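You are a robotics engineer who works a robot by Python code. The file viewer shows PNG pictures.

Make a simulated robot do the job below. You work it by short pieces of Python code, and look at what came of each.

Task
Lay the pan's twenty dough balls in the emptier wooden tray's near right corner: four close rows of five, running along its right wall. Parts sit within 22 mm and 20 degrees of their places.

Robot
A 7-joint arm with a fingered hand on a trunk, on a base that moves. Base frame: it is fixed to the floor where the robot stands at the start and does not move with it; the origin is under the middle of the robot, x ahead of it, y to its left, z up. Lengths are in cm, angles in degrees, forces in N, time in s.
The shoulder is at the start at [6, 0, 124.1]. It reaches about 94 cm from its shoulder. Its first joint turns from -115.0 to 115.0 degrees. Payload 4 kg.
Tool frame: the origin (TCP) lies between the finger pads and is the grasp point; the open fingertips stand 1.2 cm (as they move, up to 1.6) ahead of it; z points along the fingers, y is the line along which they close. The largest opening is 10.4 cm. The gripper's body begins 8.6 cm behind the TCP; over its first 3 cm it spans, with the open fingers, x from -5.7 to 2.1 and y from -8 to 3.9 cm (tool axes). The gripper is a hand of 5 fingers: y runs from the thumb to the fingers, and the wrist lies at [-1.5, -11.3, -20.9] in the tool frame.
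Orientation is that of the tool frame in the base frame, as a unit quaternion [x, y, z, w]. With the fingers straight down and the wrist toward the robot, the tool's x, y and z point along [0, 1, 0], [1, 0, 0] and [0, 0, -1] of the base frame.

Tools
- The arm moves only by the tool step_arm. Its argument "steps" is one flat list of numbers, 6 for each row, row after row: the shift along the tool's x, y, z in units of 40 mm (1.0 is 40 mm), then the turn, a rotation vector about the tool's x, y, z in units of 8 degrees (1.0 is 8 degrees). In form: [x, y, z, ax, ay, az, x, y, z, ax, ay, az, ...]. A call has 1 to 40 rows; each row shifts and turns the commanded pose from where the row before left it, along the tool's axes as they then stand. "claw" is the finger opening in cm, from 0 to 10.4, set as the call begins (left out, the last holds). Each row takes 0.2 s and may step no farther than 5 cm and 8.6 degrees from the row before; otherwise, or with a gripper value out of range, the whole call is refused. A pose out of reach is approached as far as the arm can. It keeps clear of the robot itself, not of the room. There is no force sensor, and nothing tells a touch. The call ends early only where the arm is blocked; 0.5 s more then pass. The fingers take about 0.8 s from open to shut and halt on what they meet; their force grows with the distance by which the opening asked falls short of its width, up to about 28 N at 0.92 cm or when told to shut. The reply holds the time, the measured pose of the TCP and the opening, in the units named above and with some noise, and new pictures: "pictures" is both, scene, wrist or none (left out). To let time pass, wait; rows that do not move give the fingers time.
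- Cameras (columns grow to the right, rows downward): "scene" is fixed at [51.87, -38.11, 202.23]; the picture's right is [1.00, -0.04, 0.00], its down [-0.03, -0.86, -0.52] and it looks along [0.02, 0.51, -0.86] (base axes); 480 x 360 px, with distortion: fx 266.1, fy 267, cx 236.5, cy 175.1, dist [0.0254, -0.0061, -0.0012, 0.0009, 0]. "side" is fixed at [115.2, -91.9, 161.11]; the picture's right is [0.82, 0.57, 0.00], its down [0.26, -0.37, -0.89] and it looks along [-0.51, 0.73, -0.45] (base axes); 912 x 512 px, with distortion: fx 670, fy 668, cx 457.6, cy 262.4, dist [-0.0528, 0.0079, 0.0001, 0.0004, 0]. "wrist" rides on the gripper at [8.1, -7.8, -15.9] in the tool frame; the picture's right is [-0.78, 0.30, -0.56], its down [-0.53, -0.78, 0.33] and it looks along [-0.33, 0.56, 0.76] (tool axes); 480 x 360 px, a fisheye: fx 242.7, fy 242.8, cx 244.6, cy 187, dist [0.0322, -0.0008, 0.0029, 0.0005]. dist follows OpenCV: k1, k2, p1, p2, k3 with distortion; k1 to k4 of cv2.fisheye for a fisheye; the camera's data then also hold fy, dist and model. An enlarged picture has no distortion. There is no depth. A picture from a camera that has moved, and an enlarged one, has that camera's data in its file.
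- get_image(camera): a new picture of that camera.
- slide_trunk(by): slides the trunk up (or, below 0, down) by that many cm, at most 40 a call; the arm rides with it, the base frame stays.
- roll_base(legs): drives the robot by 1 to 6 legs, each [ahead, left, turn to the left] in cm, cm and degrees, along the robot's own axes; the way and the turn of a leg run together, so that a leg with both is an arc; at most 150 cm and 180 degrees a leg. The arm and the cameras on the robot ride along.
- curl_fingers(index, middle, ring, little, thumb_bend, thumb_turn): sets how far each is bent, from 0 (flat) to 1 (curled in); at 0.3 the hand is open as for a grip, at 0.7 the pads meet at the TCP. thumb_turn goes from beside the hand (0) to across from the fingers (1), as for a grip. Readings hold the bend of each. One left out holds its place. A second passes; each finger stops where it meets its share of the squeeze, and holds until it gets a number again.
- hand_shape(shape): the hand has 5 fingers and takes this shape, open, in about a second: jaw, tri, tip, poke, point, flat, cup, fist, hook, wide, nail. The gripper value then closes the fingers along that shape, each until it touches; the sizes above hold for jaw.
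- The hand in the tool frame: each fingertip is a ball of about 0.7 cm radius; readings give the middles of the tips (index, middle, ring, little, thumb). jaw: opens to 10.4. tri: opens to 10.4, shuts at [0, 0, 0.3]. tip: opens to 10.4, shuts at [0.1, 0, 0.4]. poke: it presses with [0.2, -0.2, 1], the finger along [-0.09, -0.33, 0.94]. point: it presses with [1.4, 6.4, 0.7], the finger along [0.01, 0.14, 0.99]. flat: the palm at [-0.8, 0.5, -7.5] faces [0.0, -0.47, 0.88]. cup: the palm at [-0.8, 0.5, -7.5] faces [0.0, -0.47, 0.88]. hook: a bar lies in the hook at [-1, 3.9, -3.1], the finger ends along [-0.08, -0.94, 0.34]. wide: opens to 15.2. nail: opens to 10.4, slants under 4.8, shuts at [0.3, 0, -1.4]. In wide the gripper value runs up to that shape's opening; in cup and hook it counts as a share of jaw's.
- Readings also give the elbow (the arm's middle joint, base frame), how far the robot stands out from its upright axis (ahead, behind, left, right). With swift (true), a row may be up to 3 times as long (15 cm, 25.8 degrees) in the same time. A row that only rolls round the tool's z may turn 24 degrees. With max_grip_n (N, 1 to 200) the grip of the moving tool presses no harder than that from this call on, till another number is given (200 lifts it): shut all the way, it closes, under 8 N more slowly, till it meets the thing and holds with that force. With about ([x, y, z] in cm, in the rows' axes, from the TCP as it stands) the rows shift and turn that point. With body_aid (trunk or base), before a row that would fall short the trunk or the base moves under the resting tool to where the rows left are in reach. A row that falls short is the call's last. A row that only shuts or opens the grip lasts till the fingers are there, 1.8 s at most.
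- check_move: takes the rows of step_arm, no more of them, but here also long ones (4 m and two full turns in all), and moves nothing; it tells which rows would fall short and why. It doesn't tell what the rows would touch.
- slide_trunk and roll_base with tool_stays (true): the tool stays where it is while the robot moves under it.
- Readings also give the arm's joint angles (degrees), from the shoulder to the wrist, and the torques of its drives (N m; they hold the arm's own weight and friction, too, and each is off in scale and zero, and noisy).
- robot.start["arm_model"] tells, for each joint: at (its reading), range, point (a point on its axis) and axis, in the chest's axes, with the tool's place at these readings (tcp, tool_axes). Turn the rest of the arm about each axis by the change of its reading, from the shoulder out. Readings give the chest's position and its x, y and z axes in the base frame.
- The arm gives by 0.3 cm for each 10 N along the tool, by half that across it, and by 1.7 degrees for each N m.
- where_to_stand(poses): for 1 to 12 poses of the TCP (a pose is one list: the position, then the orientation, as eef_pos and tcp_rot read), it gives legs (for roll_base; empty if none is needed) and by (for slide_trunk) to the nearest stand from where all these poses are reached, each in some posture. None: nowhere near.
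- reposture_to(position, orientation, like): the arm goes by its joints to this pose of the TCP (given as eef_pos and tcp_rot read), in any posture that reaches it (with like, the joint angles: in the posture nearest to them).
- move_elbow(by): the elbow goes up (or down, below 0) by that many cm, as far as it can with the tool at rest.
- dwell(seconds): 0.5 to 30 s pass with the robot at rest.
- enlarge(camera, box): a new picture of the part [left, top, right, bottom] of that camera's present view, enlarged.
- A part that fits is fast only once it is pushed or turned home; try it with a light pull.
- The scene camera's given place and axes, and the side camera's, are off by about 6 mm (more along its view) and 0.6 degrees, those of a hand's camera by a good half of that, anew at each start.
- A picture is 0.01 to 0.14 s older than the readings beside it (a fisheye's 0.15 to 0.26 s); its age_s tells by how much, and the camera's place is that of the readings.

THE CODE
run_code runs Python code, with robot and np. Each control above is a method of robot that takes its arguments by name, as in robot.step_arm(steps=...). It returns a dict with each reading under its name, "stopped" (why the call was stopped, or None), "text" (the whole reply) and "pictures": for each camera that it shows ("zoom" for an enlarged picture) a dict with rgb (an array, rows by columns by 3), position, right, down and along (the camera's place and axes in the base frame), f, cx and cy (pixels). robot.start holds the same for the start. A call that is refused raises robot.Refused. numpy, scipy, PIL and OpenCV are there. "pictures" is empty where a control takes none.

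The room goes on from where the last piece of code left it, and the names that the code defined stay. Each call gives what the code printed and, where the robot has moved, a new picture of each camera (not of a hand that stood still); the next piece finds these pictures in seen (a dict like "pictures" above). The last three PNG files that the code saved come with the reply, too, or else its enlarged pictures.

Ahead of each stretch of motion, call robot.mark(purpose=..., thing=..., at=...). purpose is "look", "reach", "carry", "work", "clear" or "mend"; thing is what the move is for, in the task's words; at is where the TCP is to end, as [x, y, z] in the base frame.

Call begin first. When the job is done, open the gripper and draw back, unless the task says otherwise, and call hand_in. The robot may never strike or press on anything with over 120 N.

Request:
begin()

```text
The code runs in /workdir/runs/start0.
clock: 0.0
eef_pos: [35.33, -29.49, 114.62]
tcp_rot: [0.706, 0.708, 0.0, -0.001]
finger_gap: 10.38
shape: jaw
bend: [0.3, 0.3, 0.3, 0.3, 0.3, 0.97]
fingertips: [[0.58, 5.84, 0.36], [-1.01, 5.9, 0.4], [-2.83, 5.81, 0.0], [-4.3, 5.7, -1.91], [-0.01, -5.93, 0.24]]
joint angles: [84.2, 16.2, 27.8, 115.2, 41.3, 37.1, -89.4]
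joint torques: [1.27, -5.57, 0.96, -5.36, 0.72, -0.17, -0.17]
elbow: [6.99, -9.79, 157.73]
trunk travel left (down, up): [-82.1, 16.9]
robot x, y, heading: [0.24, -0.15, 0.0]
stands out: [43.0, 27.6, 27.6, 35.7]
chest position: [0.12, 0.06, 124.11]
chest axes: [[1.0, 0.0, -0.0005], [0.0, 1.0, 0.0003], [0.0005, -0.0003, 1.0]]
at 0 s; pictures: scene, wrist, side
```

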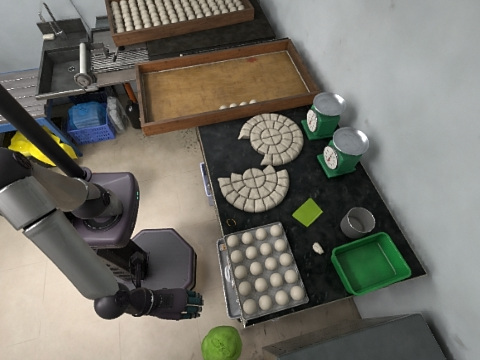

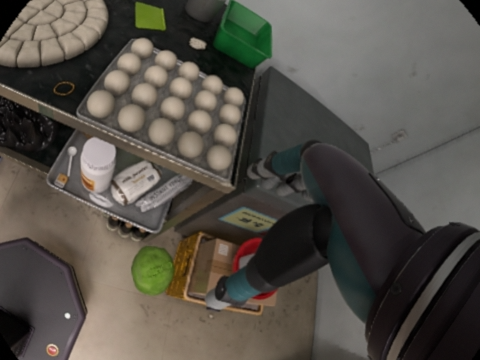

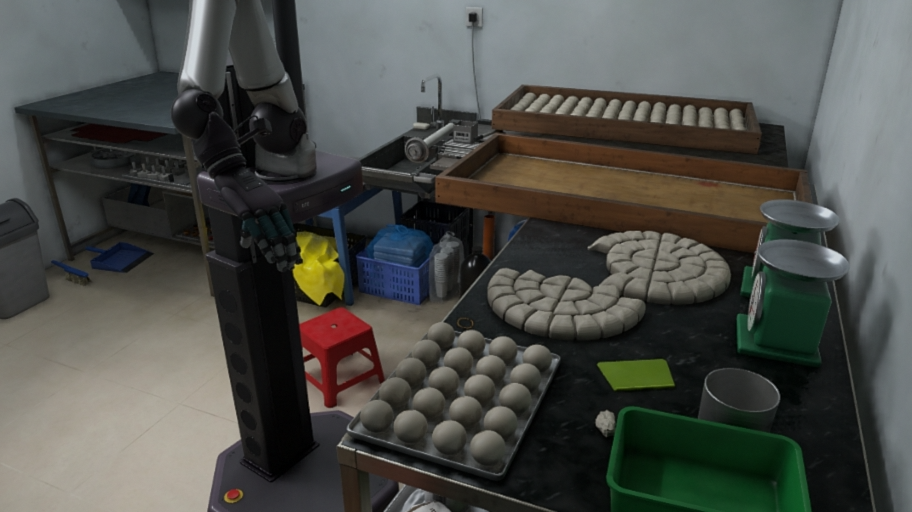

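```python
import numpy as np, cv2, json
from PIL import Image
print(robot.start.keys())
for k,v in robot.start.items():
    if k not in('pictures',): print(k, v if k!='text' else '')
for c,p in robot.start['pictures'].items():
    print(c,{k:(v if k!='rgb' else v.shape) for k,v in p.items()})
def save(p,name): Image.fromarray(p['rgb'] if isinstance(p,dict) else p).save(name)
z1=robot.enlarge(camera='scene',box=[120,20,340,185])['pictures']['zoom']; save(z1,'z1.png')
z2=robot.enlarge(camera='scene',box=[190,200,350,330])['pictures']['zoom']; save(z2,'z2.png')
z3=robot.enlarge(camera='side',box=[420,60,840,296])['pictures']['zoom']; save(z3,'z3.png')
print({k:(v if k!='rgb' else v.shape) for k,v in z1.items()})
```

```text
dict_keys(['stopped', 'text', 'clock', 'eef_pos', 'tcp_rot', 'finger_gap', 'shape', 'bend', 'fingertips', 'joint angles', 'joint torques', 'elbow', 'trunk travel left (down, up)', 'robot x, y, heading', 'stands out', 'chest position', 'chest axes', 'pictures', 'arm_model'])
stopped None
text 
clock 0.0
eef_pos [35.33, -29.49, 114.62]
tcp_rot [0.706, 0.708, 0.0, -0.001]
finger_gap 10.38
shape jaw
bend [0.3, 0.3, 0.3, 0.3, 0.3, 0.97]
fingertips [[0.58, 5.84, 0.36], [-1.01, 5.9, 0.4], [-2.83, 5.81, 0.0], [-4.3, 5.7, -1.91], [-0.01, -5.93, 0.24]]
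joint angles [84.2, 16.2, 27.8, 115.2, 41.3, 37.1, -89.4]
joint torques [1.27, -5.57, 0.96, -5.36, 0.72, -0.17, -0.17]
elbow [6.99, -9.79, 157.73]
trunk travel left (down, up) [-82.1, 16.9]
robot x, y, heading [0.24, -0.15, 0.0]
stands out [43.0, 27.6, 27.6, 35.7]
chest position [0.12, 0.06, 124.11]
chest axes [[1.0, 0.0, -0.0005], [0.0, 1.0, 0.0003], [0.0005, -0.0003, 1.0]]
arm_model {'at': [84.24, 16.25, 27.79, 115.19, 41.29, 37.15, -89.38], 'range': [[-112.0, 112.0], [-18.0, 155.0], [-147.0, 147.0], [2.0, 152.0], [-164.0, 164.0], [-115.0, 115.0], [-172.0, 172.0]], 'point': [[5.94, 0.04, -9.99], [5.94, 0.04, 0.01], [6.23, -2.88, 10.1], [6.9, -9.69, 33.62], [12.34, -16.46, 26.54], [23.89, -30.83, 11.49], [28.1, -30.84, 5.9]], 'axis': [[0.0005, -0.0003, -1.0], [0.995, 0.1003, 0.0005], [0.0276, -0.2781, 0.9602], [0.8352, 0.5341, 0.1307], [0.4852, -0.6041, -0.6322], [0.7983, 0.0111, 0.6021], [0.6022, -0.0003, -0.7984]], 'slides': [False, False, False, False, False, False, False], 'tcp': [35.24, -29.34, -9.42], 'tool_axes': [[0.0, 1.0, -0.0003], [1.0, 0.0, 0.0004], [0.0004, -0.0003, -1.0]]}
scene {'position': array([ 51.87, -38.11, 202.23]), 'right': array([ 0.9993, -0.0366,  0.    ]), 'down': array([-0.0314, -0.8566, -0.515 ]), 'along': array([ 0.0189,  0.5146, -0.8572]), 'f': 266.1, 'cx': 236.5, 'cy': 175.1, 'fy': 267.0, 'dist': array([ 0.0254, -0.0061, -0.0012,  0.0009,  0.    ]), 'model': 'radial', 'age_s': 0.08, 'rgb': (360, 480, 3)}
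wrist {'position': array([ 27.55, -21.28, 130.43]), 'right': array([ 0.295 , -0.7768,  0.5565]), 'down': array([-0.7777, -0.5336, -0.3325]), 'along': array([ 0.5552, -0.3347, -0.7614]), 'f': 242.7, 'cx': 244.6, 'cy': 187.0, 'fy': 242.8, 'dist': array([ 0.0322, -0.0008,  0.0029,  0.0005]), 'model': 'fisheye', 'age_s': 0.23, 'rgb': (360, 480, 3)}
side {'position': array([115.2 , -91.9 , 161.11]), 'right': array([0.8196, 0.573 , 0.    ]), 'down': array([ 0.2564, -0.3667, -0.8943]), 'along': array([-0.5124,  0.7329, -0.4474]), 'f': 670.0, 'cx': 457.6, 'cy': 262.4, 'fy': 668.0, 'dist': array([-0.0528,  0.0079,  0.0001,  0.0004,  0.    ]), 'model': 'radial', 'age_s': 0.075, 'rgb': (512, 912, 3)}
{'position': array([ 51.87, -38.11, 202.23]), 'right': array([ 0.9993, -0.0366,  0.    ]), 'down': array([-0.0314, -0.8566, -0.515 ]), 'along': array([ 0.0189,  0.5146, -0.8572]), 'f': 582.9, 'cx': 254.3, 'cy': 335.9, 'age_s': 0.08, 'rgb': (358, 480, 3)}
at 0 s; pictures: z1.png, z2.png, z3.png
```

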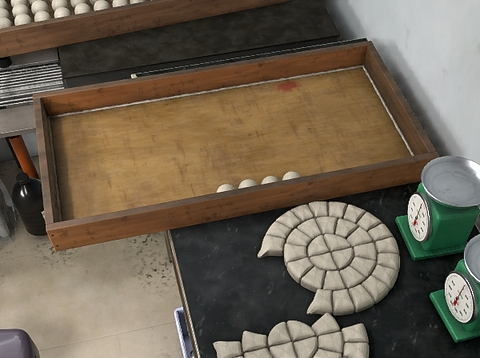

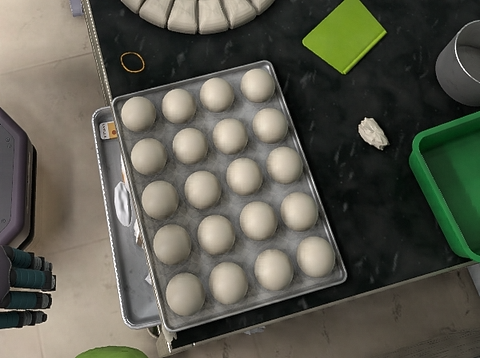

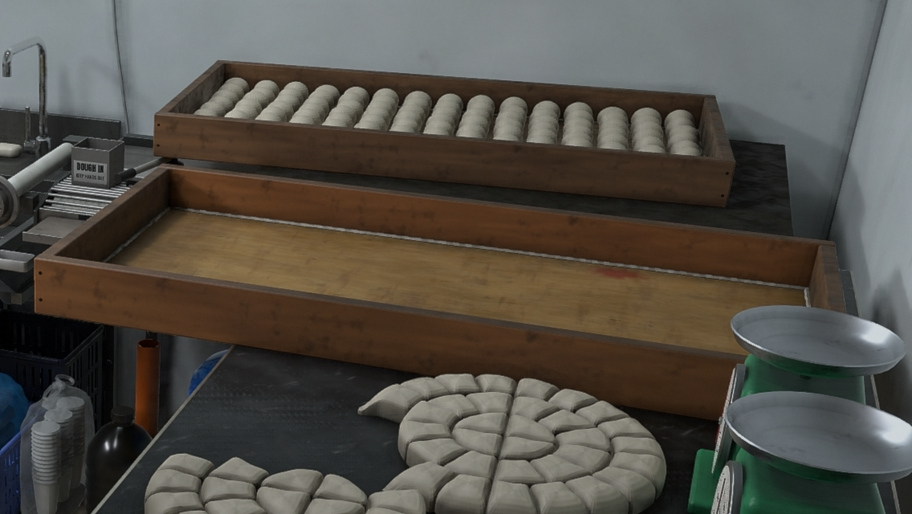

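```python
Z={}
def zoom(cam,box,name=None,scale=1):
    p=robot.enlarge(camera=cam,box=box)['pictures']['zoom']
    if name:
        Z[name]=p
        im=Image.fromarray(p['rgb'])
        if scale!=1: im=im.resize((im.width*scale,im.height*scale),Image.BICUBIC)
        im.save(name+'.png')
    return p
def ray(p,u,v):
    x=(u-p['cx'])/p['f']; y=(v-p['cy'])/p.get('fy',p['f'])
    if 'dist' in p and p.get('dist') is not None:
        pts=np.array([[[x,y]]],float)
        if p.get('model')=='fisheye':
            x,y=cv2.fisheye.undistortPoints(pts,np.eye(3),np.array(p['dist'],float))[0,0]
        else:
            x,y=cv2.undistortPoints(pts,np.eye(3),np.array(p['dist'],float))[0,0]
    d=x*np.array(p['right'])+y*np.array(p['down'])+np.array(p['along'])
    return np.array(p['position'],float),d/np.linalg.norm(d)
def proj(p,P):
    P=np.atleast_2d(np.array(P,float))-np.array(p['position'])
    X=np.stack([P@np.array(p['right']),P@np.array(p['down']),P@np.array(p['along'])],1)
    x=X[:,0]/X[:,2]; y=X[:,1]/X[:,2]
    if 'dist' in p and p.get('dist') is not None:
        k=p['dist']
        if p.get('model')=='fisheye':
            r=np.hypot(X[:,0],X[:,1]); th=np.arctan2(r,X[:,2])
            td=th*(1+k[0]*th**2+k[1]*th**4+k[2]*th**6+k[3]*th**8)
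            x=X[:,0]/r*td; y=X[:,1]/r*td
        else:
            r2=x*x+y*y; c=1+k[0]*r2+k[1]*r2**2+k[4]*r2**3
            x,y=x*c+2*k[2]*x*y+k[3]*(r2+2*x*x), y*c+k[2]*(r2+2*y*y)+2*k[3]*x*y
    return np.stack([x*p['f']+p['cx'],y*p.get('fy',p['f'])+p['cy']],1)
def onz(p,u,v,z):
    o,d=ray(p,u,v); return o+d*(z-o[2])/d[2]
def tri(rays):
    A=np.zeros((3,3)); b=np.zeros(3)
    for o,d in rays:
        M=np.eye(3)-np.outer(d,d); A+=M; b+=M@o
    P=np.linalg.solve(A,b)
    return P,[round(float(np.linalg.norm(np.cross(P-o,d))),2) for o,d in rays]
zoom('scene',[125,55,225,145],'s_near',2)
zoom('scene',[200,70,280,130],'s_balls',2)
zoom('side',[425,120,577,220],'d_near')
```

```text
at 0 s; pictures: s_near.png, s_balls.png, d_near.png
```

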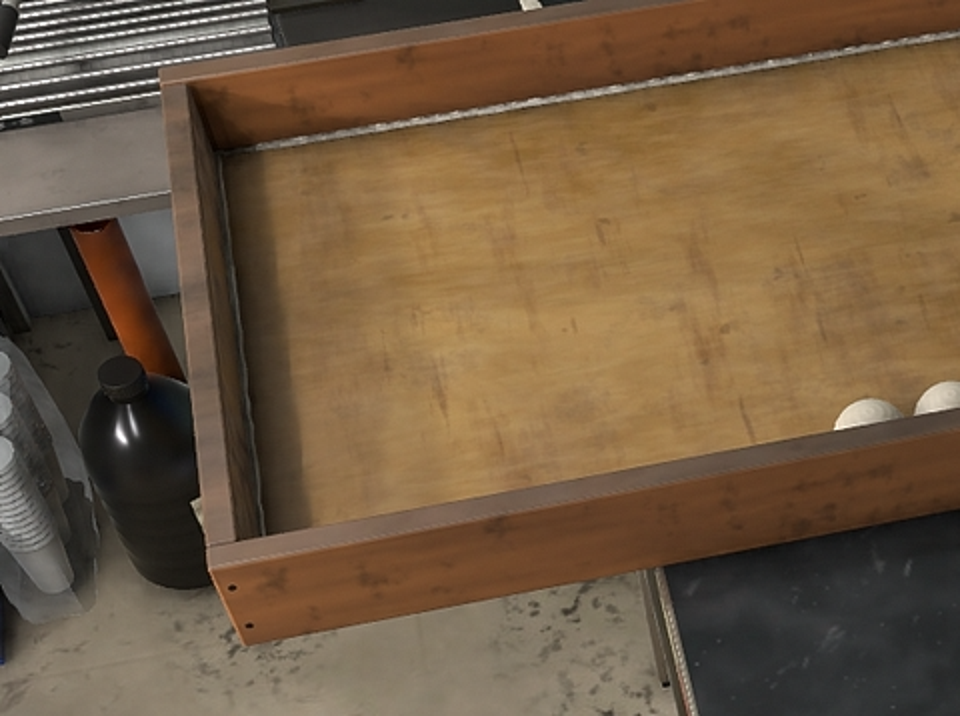

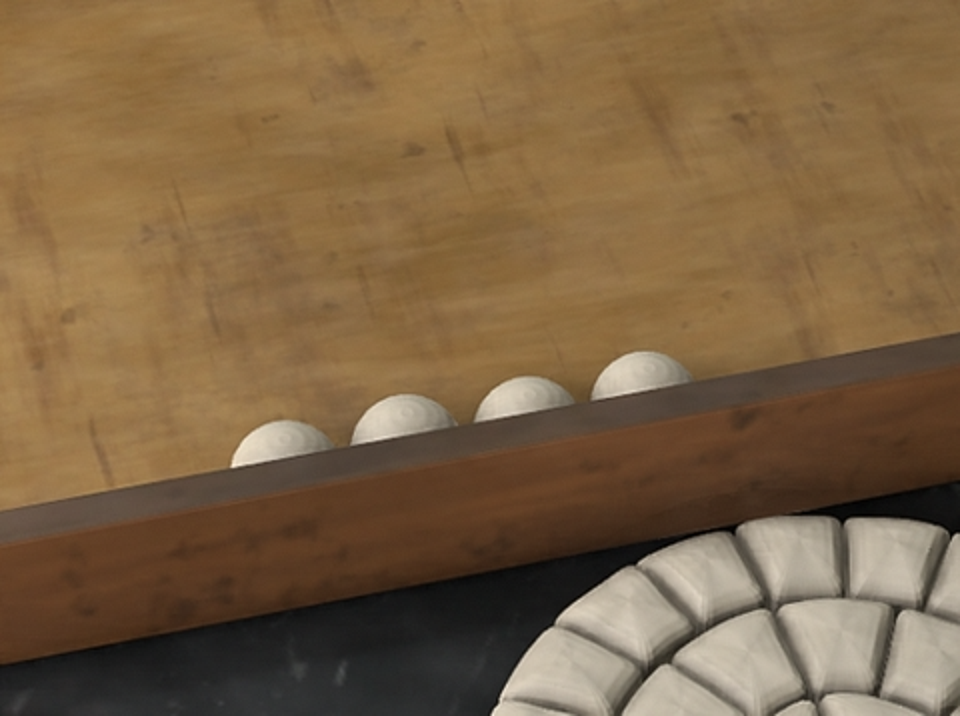

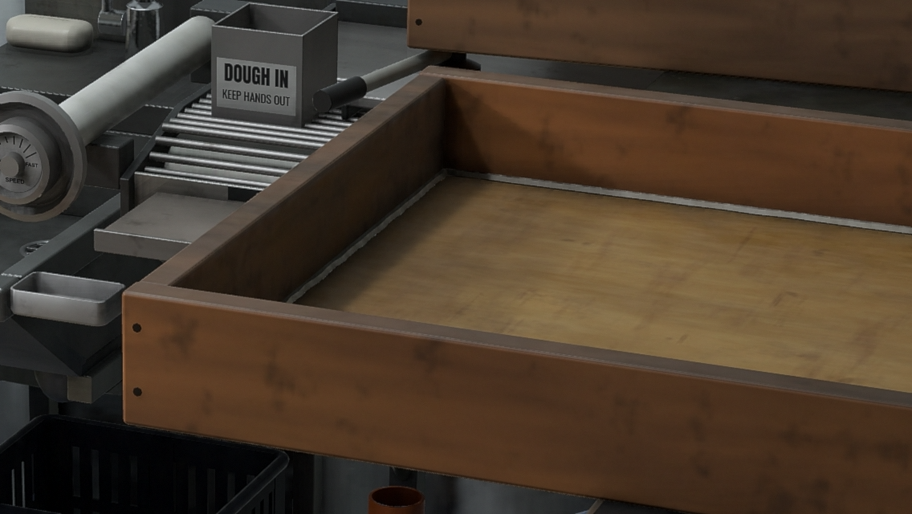

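```python
zoom('scene',[250,25,330,105],'s_far',2)
zoom('side',[690,130,842,230],'d_far')
zoom('side',[330,310,580,490],'d_pan')
for n in ['s_near','s_balls','d_near','s_far','d_far','d_pan']: print(n,Z[n]['rgb'].shape,Z[n]['f'],Z[n]['cx'],Z[n]['cy'])
```

```text
s_near (358, 480, 3) 1070.0 486.3 478.1
s_balls (358, 480, 3) 1598.8 219.1 626.9
d_near (514, 912, 3) 3412.3 234.0 730.1
s_far (358, 480, 3) 1211.3 -1.9 674.2
d_far (514, 912, 3) 3352.7 -1108.8 677.3
d_pan (514, 912, 3) 1888.2 463.4 -134.8
at 0 s; pictures: s_far.png, d_far.png, d_pan.png
```

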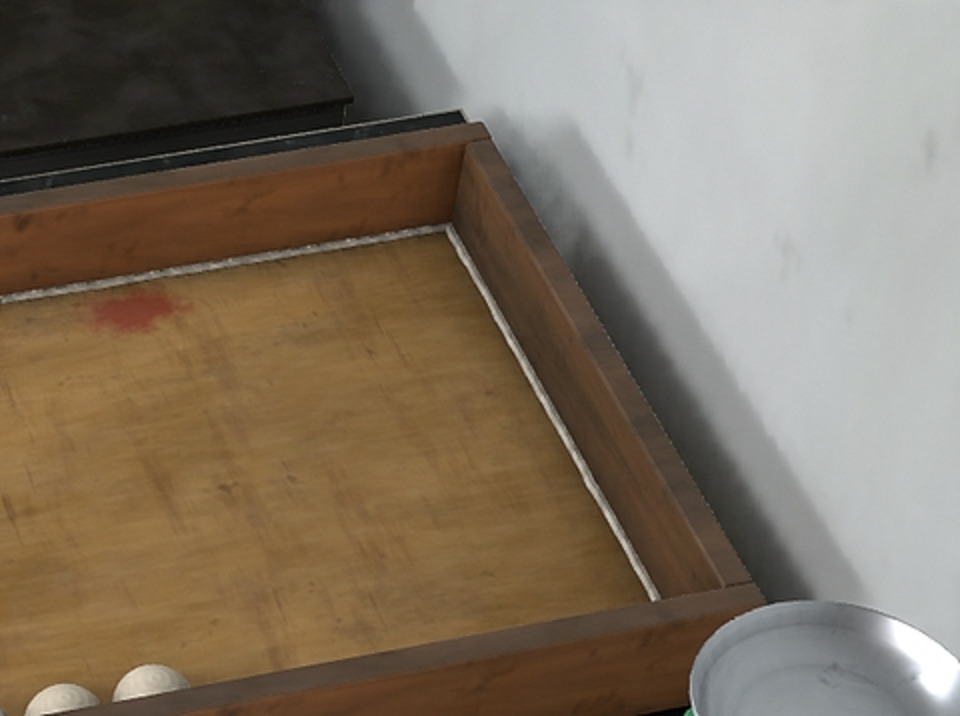

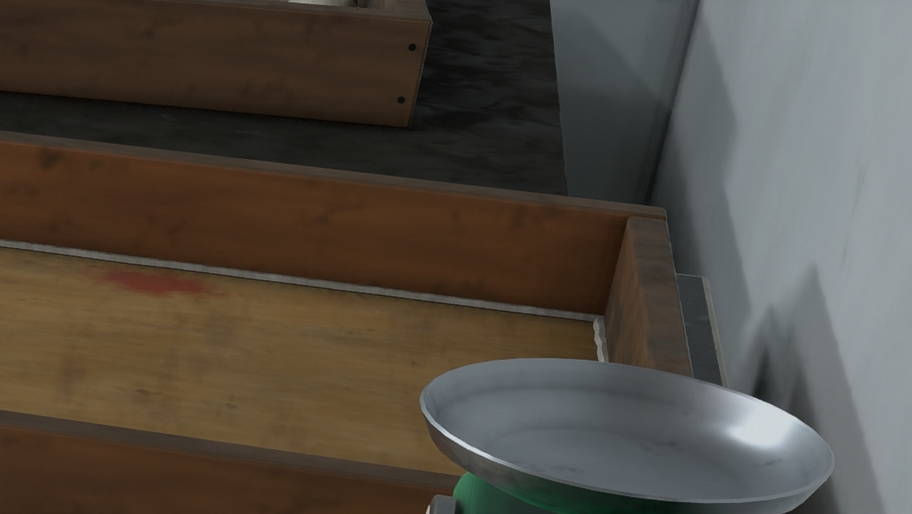

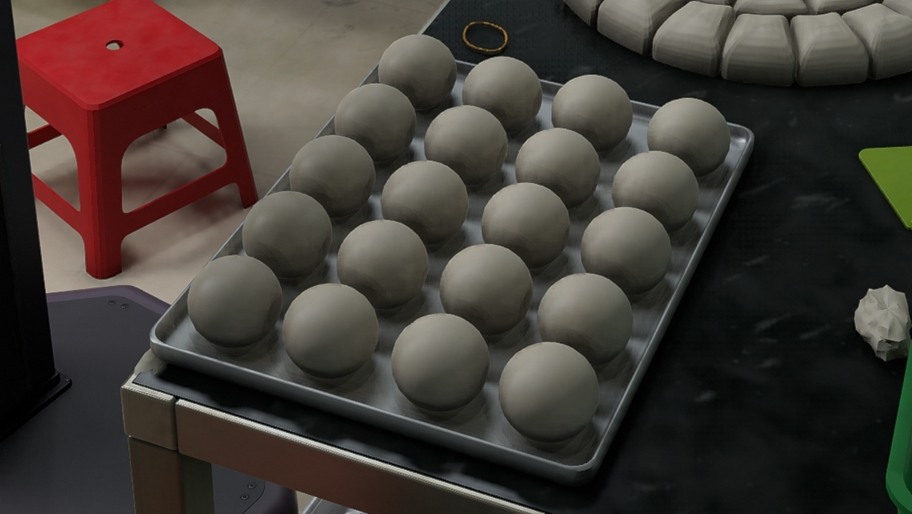

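```python
zoom('scene',[210,212,325,327],'s_pan',2)
zoom('wrist',[70,25,260,200],'w_pan',2)
zoom('scene',[100,0,260,55],'s_full',2)
for n in ['s_pan','w_pan','s_full']: print(n,{k:(v if k!='rgb' else v.shape) for k,v in Z[n].items()})
```

```text
s_pan {'position': array([ 51.87, -38.11, 202.23]), 'right': array([ 0.9993, -0.0366,  0.    ]), 'down': array([-0.0314, -0.8566, -0.515 ]), 'along': array([ 0.0189,  0.5146, -0.8572]), 'f': 838.0, 'cx': 142.9, 'cy': -115.8, 'age_s': 0.08, 'rgb': (358, 480, 3)}
w_pan {'position': array([ 27.55, -21.28, 130.43]), 'right': array([ 0.295 , -0.7768,  0.5565]), 'down': array([-0.7777, -0.5336, -0.3325]), 'along': array([ 0.5552, -0.3347, -0.7614]), 'f': 435.4, 'cx': 447.8, 'cy': 433.7, 'age_s': 0.23, 'rgb': (480, 480, 3)}
s_full {'position': array([ 51.87, -38.11, 202.23]), 'right': array([ 0.9993, -0.0366,  0.    ]), 'down': array([-0.0314, -0.8566, -0.515 ]), 'along': array([ 0.0189,  0.5146, -0.8572]), 'f': 806.1, 'cx': 409.4, 'cy': 559.9, 'age_s': 0.08, 'rgb': (358, 480, 3)}
at 0 s; pictures: s_pan.png, w_pan.png, s_full.png
```

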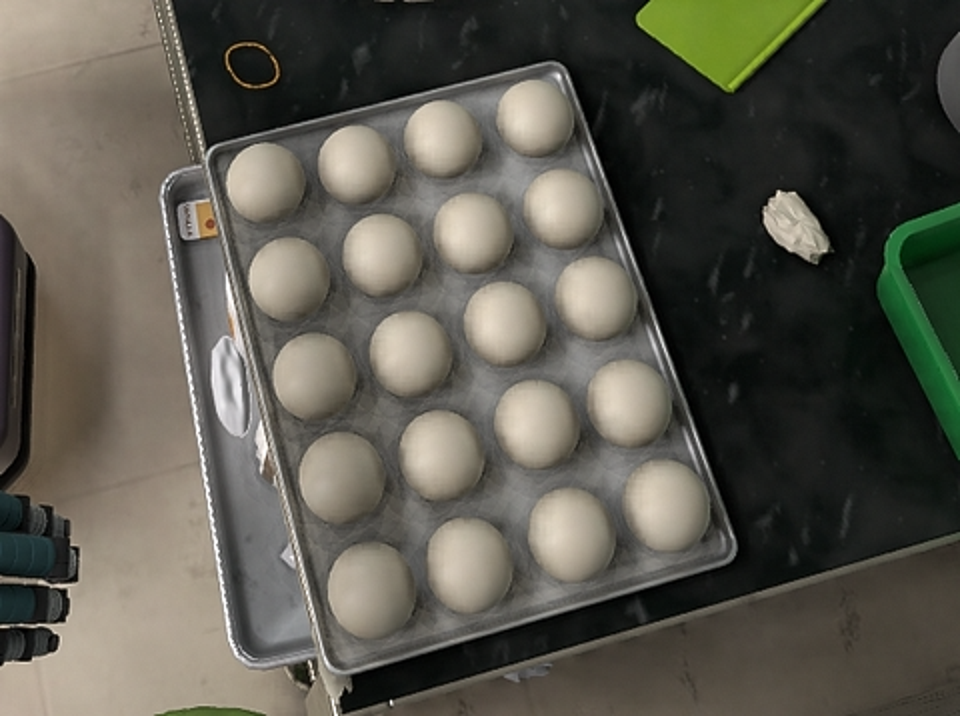

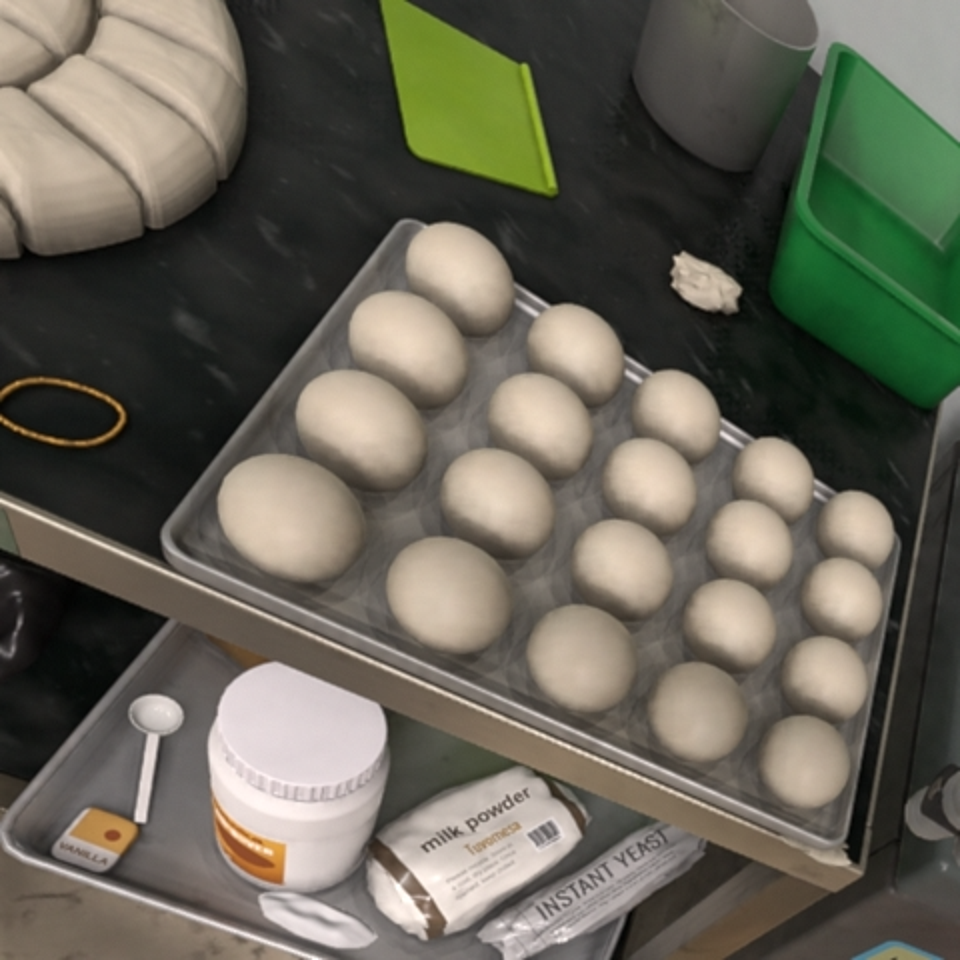

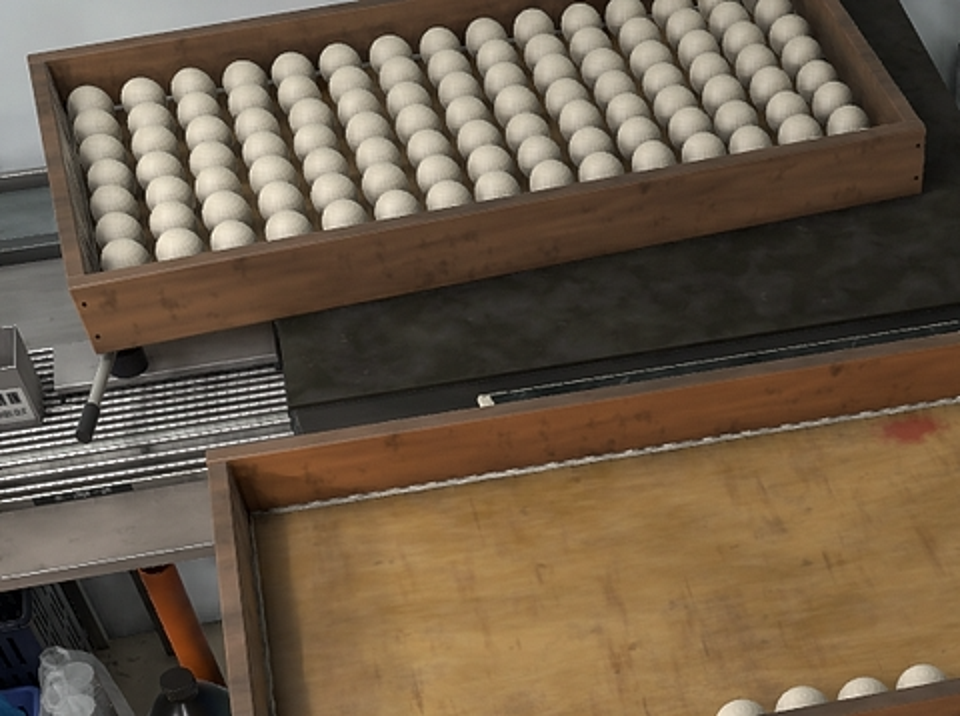

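```python
sp=np.array([[(266,182),(357,163),(443,138),(535,118)],[(289,277),(383,254),(474,232),(563,208)],[(314,376),(411,353),(505,323),(597,298)],[(342,477),(442,455),(537,423),(629,403)],[(372,590),(470,565),(571,534),(667,505)]],float)
dp=np.array([[(417,72),(502,95),(592,113),(688,137)],[(375,122),(466,146),(557,168),(655,192)],[(332,176),(425,202),(525,225),(626,251)],[(287,235),(382,264),(486,289),(585,318)],[(234,301),(330,331),(440,362),(549,391)]],float)
wp=np.array([[(291,517),(361,429),(408,348),(460,278)],[(448,595),(497,502),(540,425),(575,354)],[(581,658),(622,568),(649,485),(676,415)],[(698,711),(729,625),(749,543),(773,479)],[(805,761),(825,678),(842,599),(855,530)]],float)
h=lambda uv:(np.array(uv,float)+0.5)/2-0.5
np.set_printoptions(precision=2,suppress=True,linewidth=160)
B0=np.zeros((5,4,3))
for i in range(5):
    for j in range(4):
        r=[ray(Z['s_pan'],*h(sp[i,j])),ray(Z['d_pan'],*dp[i,j]),ray(Z['w_pan'],*h(wp[i,j]))]
        P,e=tri(r); B0[i,j]=P
        print(i,j,P,e,tri(r[:2]))
cor={'NR_top':(('s_near',h((208,548))),('d_near',(123,292))),
'NR_bot':(('s_near',h((245,645))),('d_near',(125,424))),
'NL_top':(('s_near',h((160,69))),('d_near',(429,66))),
'NL_in_top':(('s_near',h((187,84))),('d_near',(446,79))),
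'NR_in_top':(('s_near',h((236,540))),('d_near',(170,286))),
'NL_floor':(('s_near',h((220,152))),('d_near',(445,172))),
'scr1':(('s_near',h((232,588))),('d_near',(137,327))),
'scr2':(('s_near',h((249,625.5))),('d_near',(137,392))),
'FL_top':(('s_far',h((484,122))),('d_far',(666,208))),
'FL_in_top':(('s_far',h((466,143))),('d_far',(628,217))),
'FL_floor':(('s_far',h((450,227))),('d_far',(600,318))),
'red':(('s_far',h((135,310))),('d_far',(157,283))),
'tabFL':(('s_far',h((463,110))),('d_far',(707,276))),
}
for k,v in cor.items():
    print(k,*tri([ray(Z[n],*uv) for n,uv in v]))
```

```text
0 0 [51.79 -5.34 92.57] [1.05, 0.93, 0.56] (array([51.21, -4.52, 91.5 ]), [0.8, 0.8])
0 1 [57.93 -4.34 92.58] [1.1, 0.93, 0.61] (array([57.38, -3.39, 91.4 ]), [0.79, 0.79])
0 2 [63.84 -2.84 92.63] [1.09, 0.87, 0.63] (array([63.36, -1.82, 91.41]), [0.73, 0.73])
0 3 [70.19 -1.67 92.65] [1.09, 0.86, 0.65] (array([69.8 , -0.6 , 91.38]), [0.7, 0.7])
1 0 [ 53.04 -11.64  92.54] [1.08, 0.91, 0.55] (array([ 52.51, -10.87,  91.49]), [0.82, 0.82])
1 1 [ 59.24 -10.38  92.53] [1.07, 0.92, 0.58] (array([58.74, -9.54, 91.36]), [0.78, 0.78])
1 2 [65.24 -9.21 92.62] [1.09, 0.89, 0.59] (array([64.83, -8.33, 91.46]), [0.78, 0.78])
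1 3 [71.33 -7.84 92.6 ] [1.09, 0.87, 0.64] (array([70.96, -6.86, 91.31]), [0.71, 0.71])
2 0 [ 54.37 -17.76  92.51] [1.04, 0.9, 0.52] (array([ 53.87, -17.09,  91.46]), [0.8, 0.8])
2 1 [ 60.58 -16.64  92.59] [1.07, 0.91, 0.57] (array([ 60.11, -15.88,  91.41]), [0.78, 0.78])
2 2 [ 66.7  -15.05  92.6 ] [1.09, 0.91, 0.6] (array([ 66.29, -14.21,  91.36]), [0.77, 0.77])
2 3 [ 72.77 -13.7   92.58] [1.09, 0.9, 0.62] (array([ 72.44, -12.81,  91.28]), [0.74, 0.74])
3 0 [ 55.8  -23.76  92.49] [1.1, 0.94, 0.54] (array([ 55.31, -23.11,  91.35]), [0.84, 0.84])
3 1 [ 61.97 -22.72  92.51] [1.09, 0.92, 0.54] (array([ 61.56, -22.05,  91.37]), [0.82, 0.82])
3 2 [ 68.05 -21.12  92.56] [1.11, 0.93, 0.61] (array([ 67.67, -20.34,  91.27]), [0.78, 0.78])
3 3 [ 73.91 -20.13  92.6 ] [1.08, 0.87, 0.62] (array([ 73.61, -19.32,  91.31]), [0.72, 0.72])
4 0 [ 57.2  -30.03  92.5 ] [1.12, 0.96, 0.53] (array([ 56.75, -29.46,  91.37]), [0.87, 0.87])
4 1 [ 63.12 -28.89  92.51] [1.1, 0.96, 0.55] (array([ 62.71, -28.29,  91.32]), [0.85, 0.85])
4 2 [ 69.38 -27.46  92.49] [1.14, 0.91, 0.62] (array([ 69.03, -26.75,  91.17]), [0.79, 0.79])
4 3 [ 75.36 -26.05  92.51] [1.1, 0.88, 0.61] (array([ 75.09, -25.31,  91.21]), [0.75, 0.75])
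NR_top [ 5.02 56.71 96.9 ] [1.24, 1.24]
NR_bot [ 5.68 55.22 89.34] [0.85, 0.85]
NL_top [ -5.28 105.17  97.23] [0.82, 0.82]
NL_in_top [ -3.06 103.7   97.  ] [0.77, 0.77]
NR_in_top [ 7.2  57.44 97.31] [0.72, 0.72]
NL_floor [ -2.65 103.7   90.61] [1.02, 1.02]
scr1 [ 6.74 54.94 95.5 ] [0.76, 0.76]
scr2 [ 6.63 55.07 91.54] [0.81, 0.81]
FL_top [ 92.74 126.94  96.91] [0.82, 0.82]
FL_in_top [ 91.13 124.76  96.67] [0.88, 0.88]
FL_floor [ 90.97 124.39  90.32] [0.84, 0.84]
red [ 67.   116.04  90.02] [0.82, 0.82]
tabFL [ 94.51 141.4   88.75] [0.87, 0.87]
at 0 s; pictures: none, as the robot has not moved
```

```python
zoom('side',[350,390,520,485],'d_b2')
zoom('side',[140,110,400,300],'d_hand')
zoom('scene',[90,265,210,335],'s_hand',2)
```

```text
at 0 s; pictures: d_b2.png, d_hand.png, s_hand.png
```

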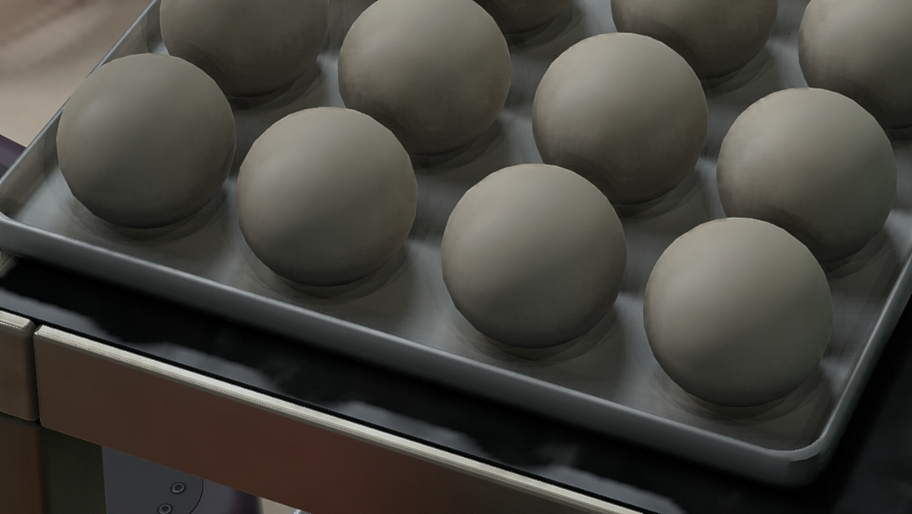

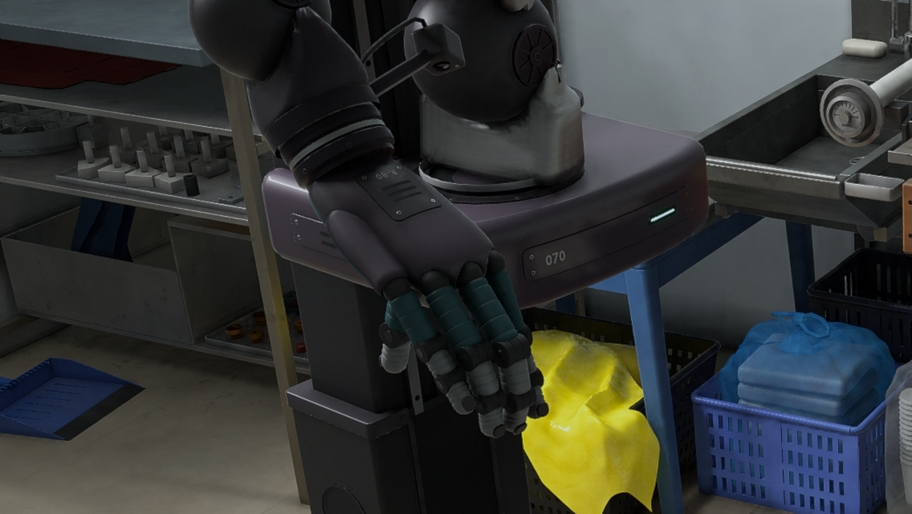

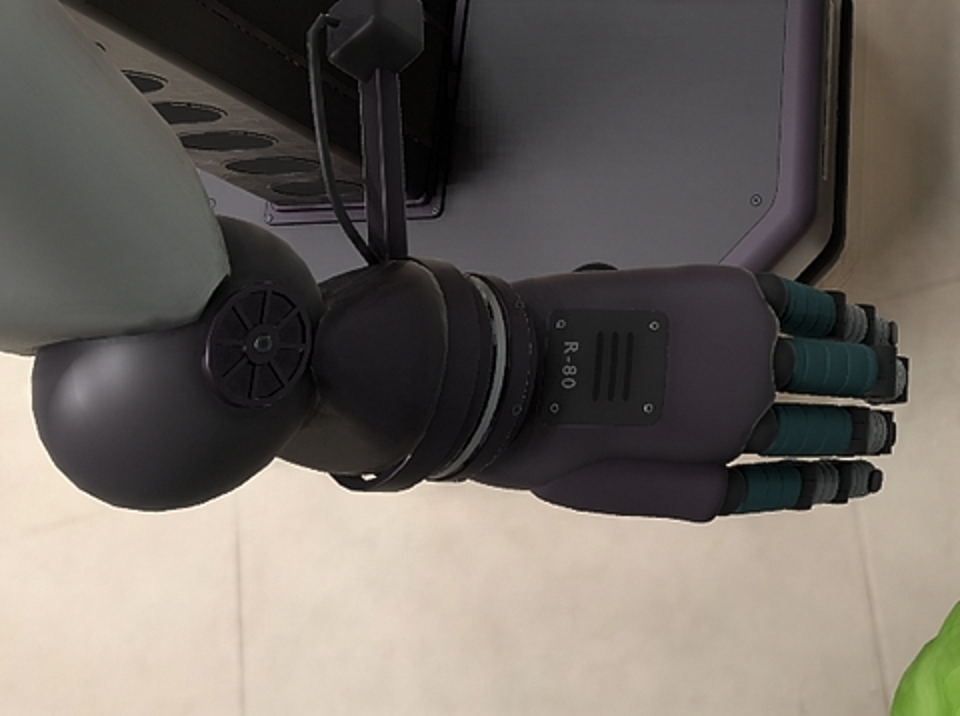

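```python
from scipy import ndimage as ndi
from scipy.optimize import least_squares
from scipy.spatial.transform import Rotation as Rot
def outline_dirs(d,ang,phis):
    a=np.cross(d,[0,0,1.]); 
    if np.linalg.norm(a)<1e-3: a=np.array([1.,0,0])
    a/=np.linalg.norm(a); b=np.cross(d,a)
    ang=np.asarray(ang)
    return np.cos(ang)[...,None]*d+np.sin(ang)[...,None]*(np.cos(phis)[...,None]*a+np.sin(phis)[...,None]*b)
def fit_ball(p,uv,ang,band=0.16,iters=3,sig=0.8,fix=False,mask=None):
    img=p['rgb'].astype(float)
    chs=[ndi.gaussian_filter(img[...,c],sig) for c in range(3)]
    o,d=ray(p,*uv)
    phis=np.linspace(0,2*np.pi,90,endpoint=False)
    for it in range(iters):
        s=np.linspace(1-band,1+band,41)
        D=outline_dirs(d,ang*s[None,:]*np.ones((90,1)),phis[:,None]*np.ones((1,41)))
        q=proj(p,o+D.reshape(-1,3)*50)
        prof=np.stack([ndi.map_coordinates(c,[q[:,1],q[:,0]],order=1,mode='nearest').reshape(90,41) for c in chs],-1)
        g=np.linalg.norm(np.gradient(prof,axis=1),axis=2)
        k=g[:,2:-2].argmax(1)+2; w=g[np.arange(90),k]
        E=D[np.arange(90),k]
        w=np.minimum(w/np.percentile(w,60),1)
        if mask is not None: w=w*mask(proj(p,o+E*50))
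        def res(x):
            dd=d+x[0]*A+x[1]*Bv; dd=dd/np.linalg.norm(dd)
            return w*(np.arccos(np.clip(E@dd,-1,1))-(ang if fix else x[2]))/ang
        A=np.cross(d,[0,0,1.]);A/=np.linalg.norm(A);Bv=np.cross(d,A)
        r=least_squares(res,[0,0,ang],loss='cauchy',f_scale=0.015,x_scale=0.01)
        d=d+r.x[0]*A+r.x[1]*Bv; d/=np.linalg.norm(d)
        if not fix: ang=r.x[2]
        band*=0.65
    return proj(p,o+d*50)[0],ang,proj(p,o+E*50),np.median(np.abs(r.fun))
FB={}
for n,pts,f in (('s_pan',sp,h),('d_pan',dp,lambda x:x),('w_pan',wp,h)):
    p=Z[n]; im=cv2.resize(p['rgb'],None,fx=2,fy=2,interpolation=cv2.INTER_CUBIC); Rs=[]
    for i in range(5):
        for j in range(4):
            dist=np.linalg.norm(B0[i,j]-p['position'])
            uv,ang,E,m=fit_ball(p,f(pts[i,j]),np.arcsin(2.58/dist))
            FB[n,i,j]=(uv,ang); Rs.append(np.sin(ang)*dist)
            for e in E: cv2.circle(im,(int(e[0]*2+1),int(e[1]*2+1)),1,(255,0,0),-1)
    print(n,np.array(Rs))
    Image.fromarray(im).save('f_'+n+'.png')
```

```text
s_pan [2.58 2.34 2.34 2.59 2.59 2.46 2.32 2.46 2.58 2.53 2.36 2.46 2.61 2.51 2.4  2.57 2.59 2.57 2.44 2.53]
d_pan [2.62 2.63 2.61 2.61 2.61 2.65 2.62 2.61 2.65 2.63 2.61 2.62 2.65 2.64 2.61 2.62 2.59 2.6  2.6  2.6 ]
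w_pan [2.5  2.48 2.45 2.56 2.52 2.46 2.38 2.41 2.5  2.42 2.39 2.3  2.46 2.44 2.33 2.24 2.42 2.34 2.4  2.37]
at 0 s; pictures: f_s_pan.png, f_d_pan.png, f_w_pan.png
```

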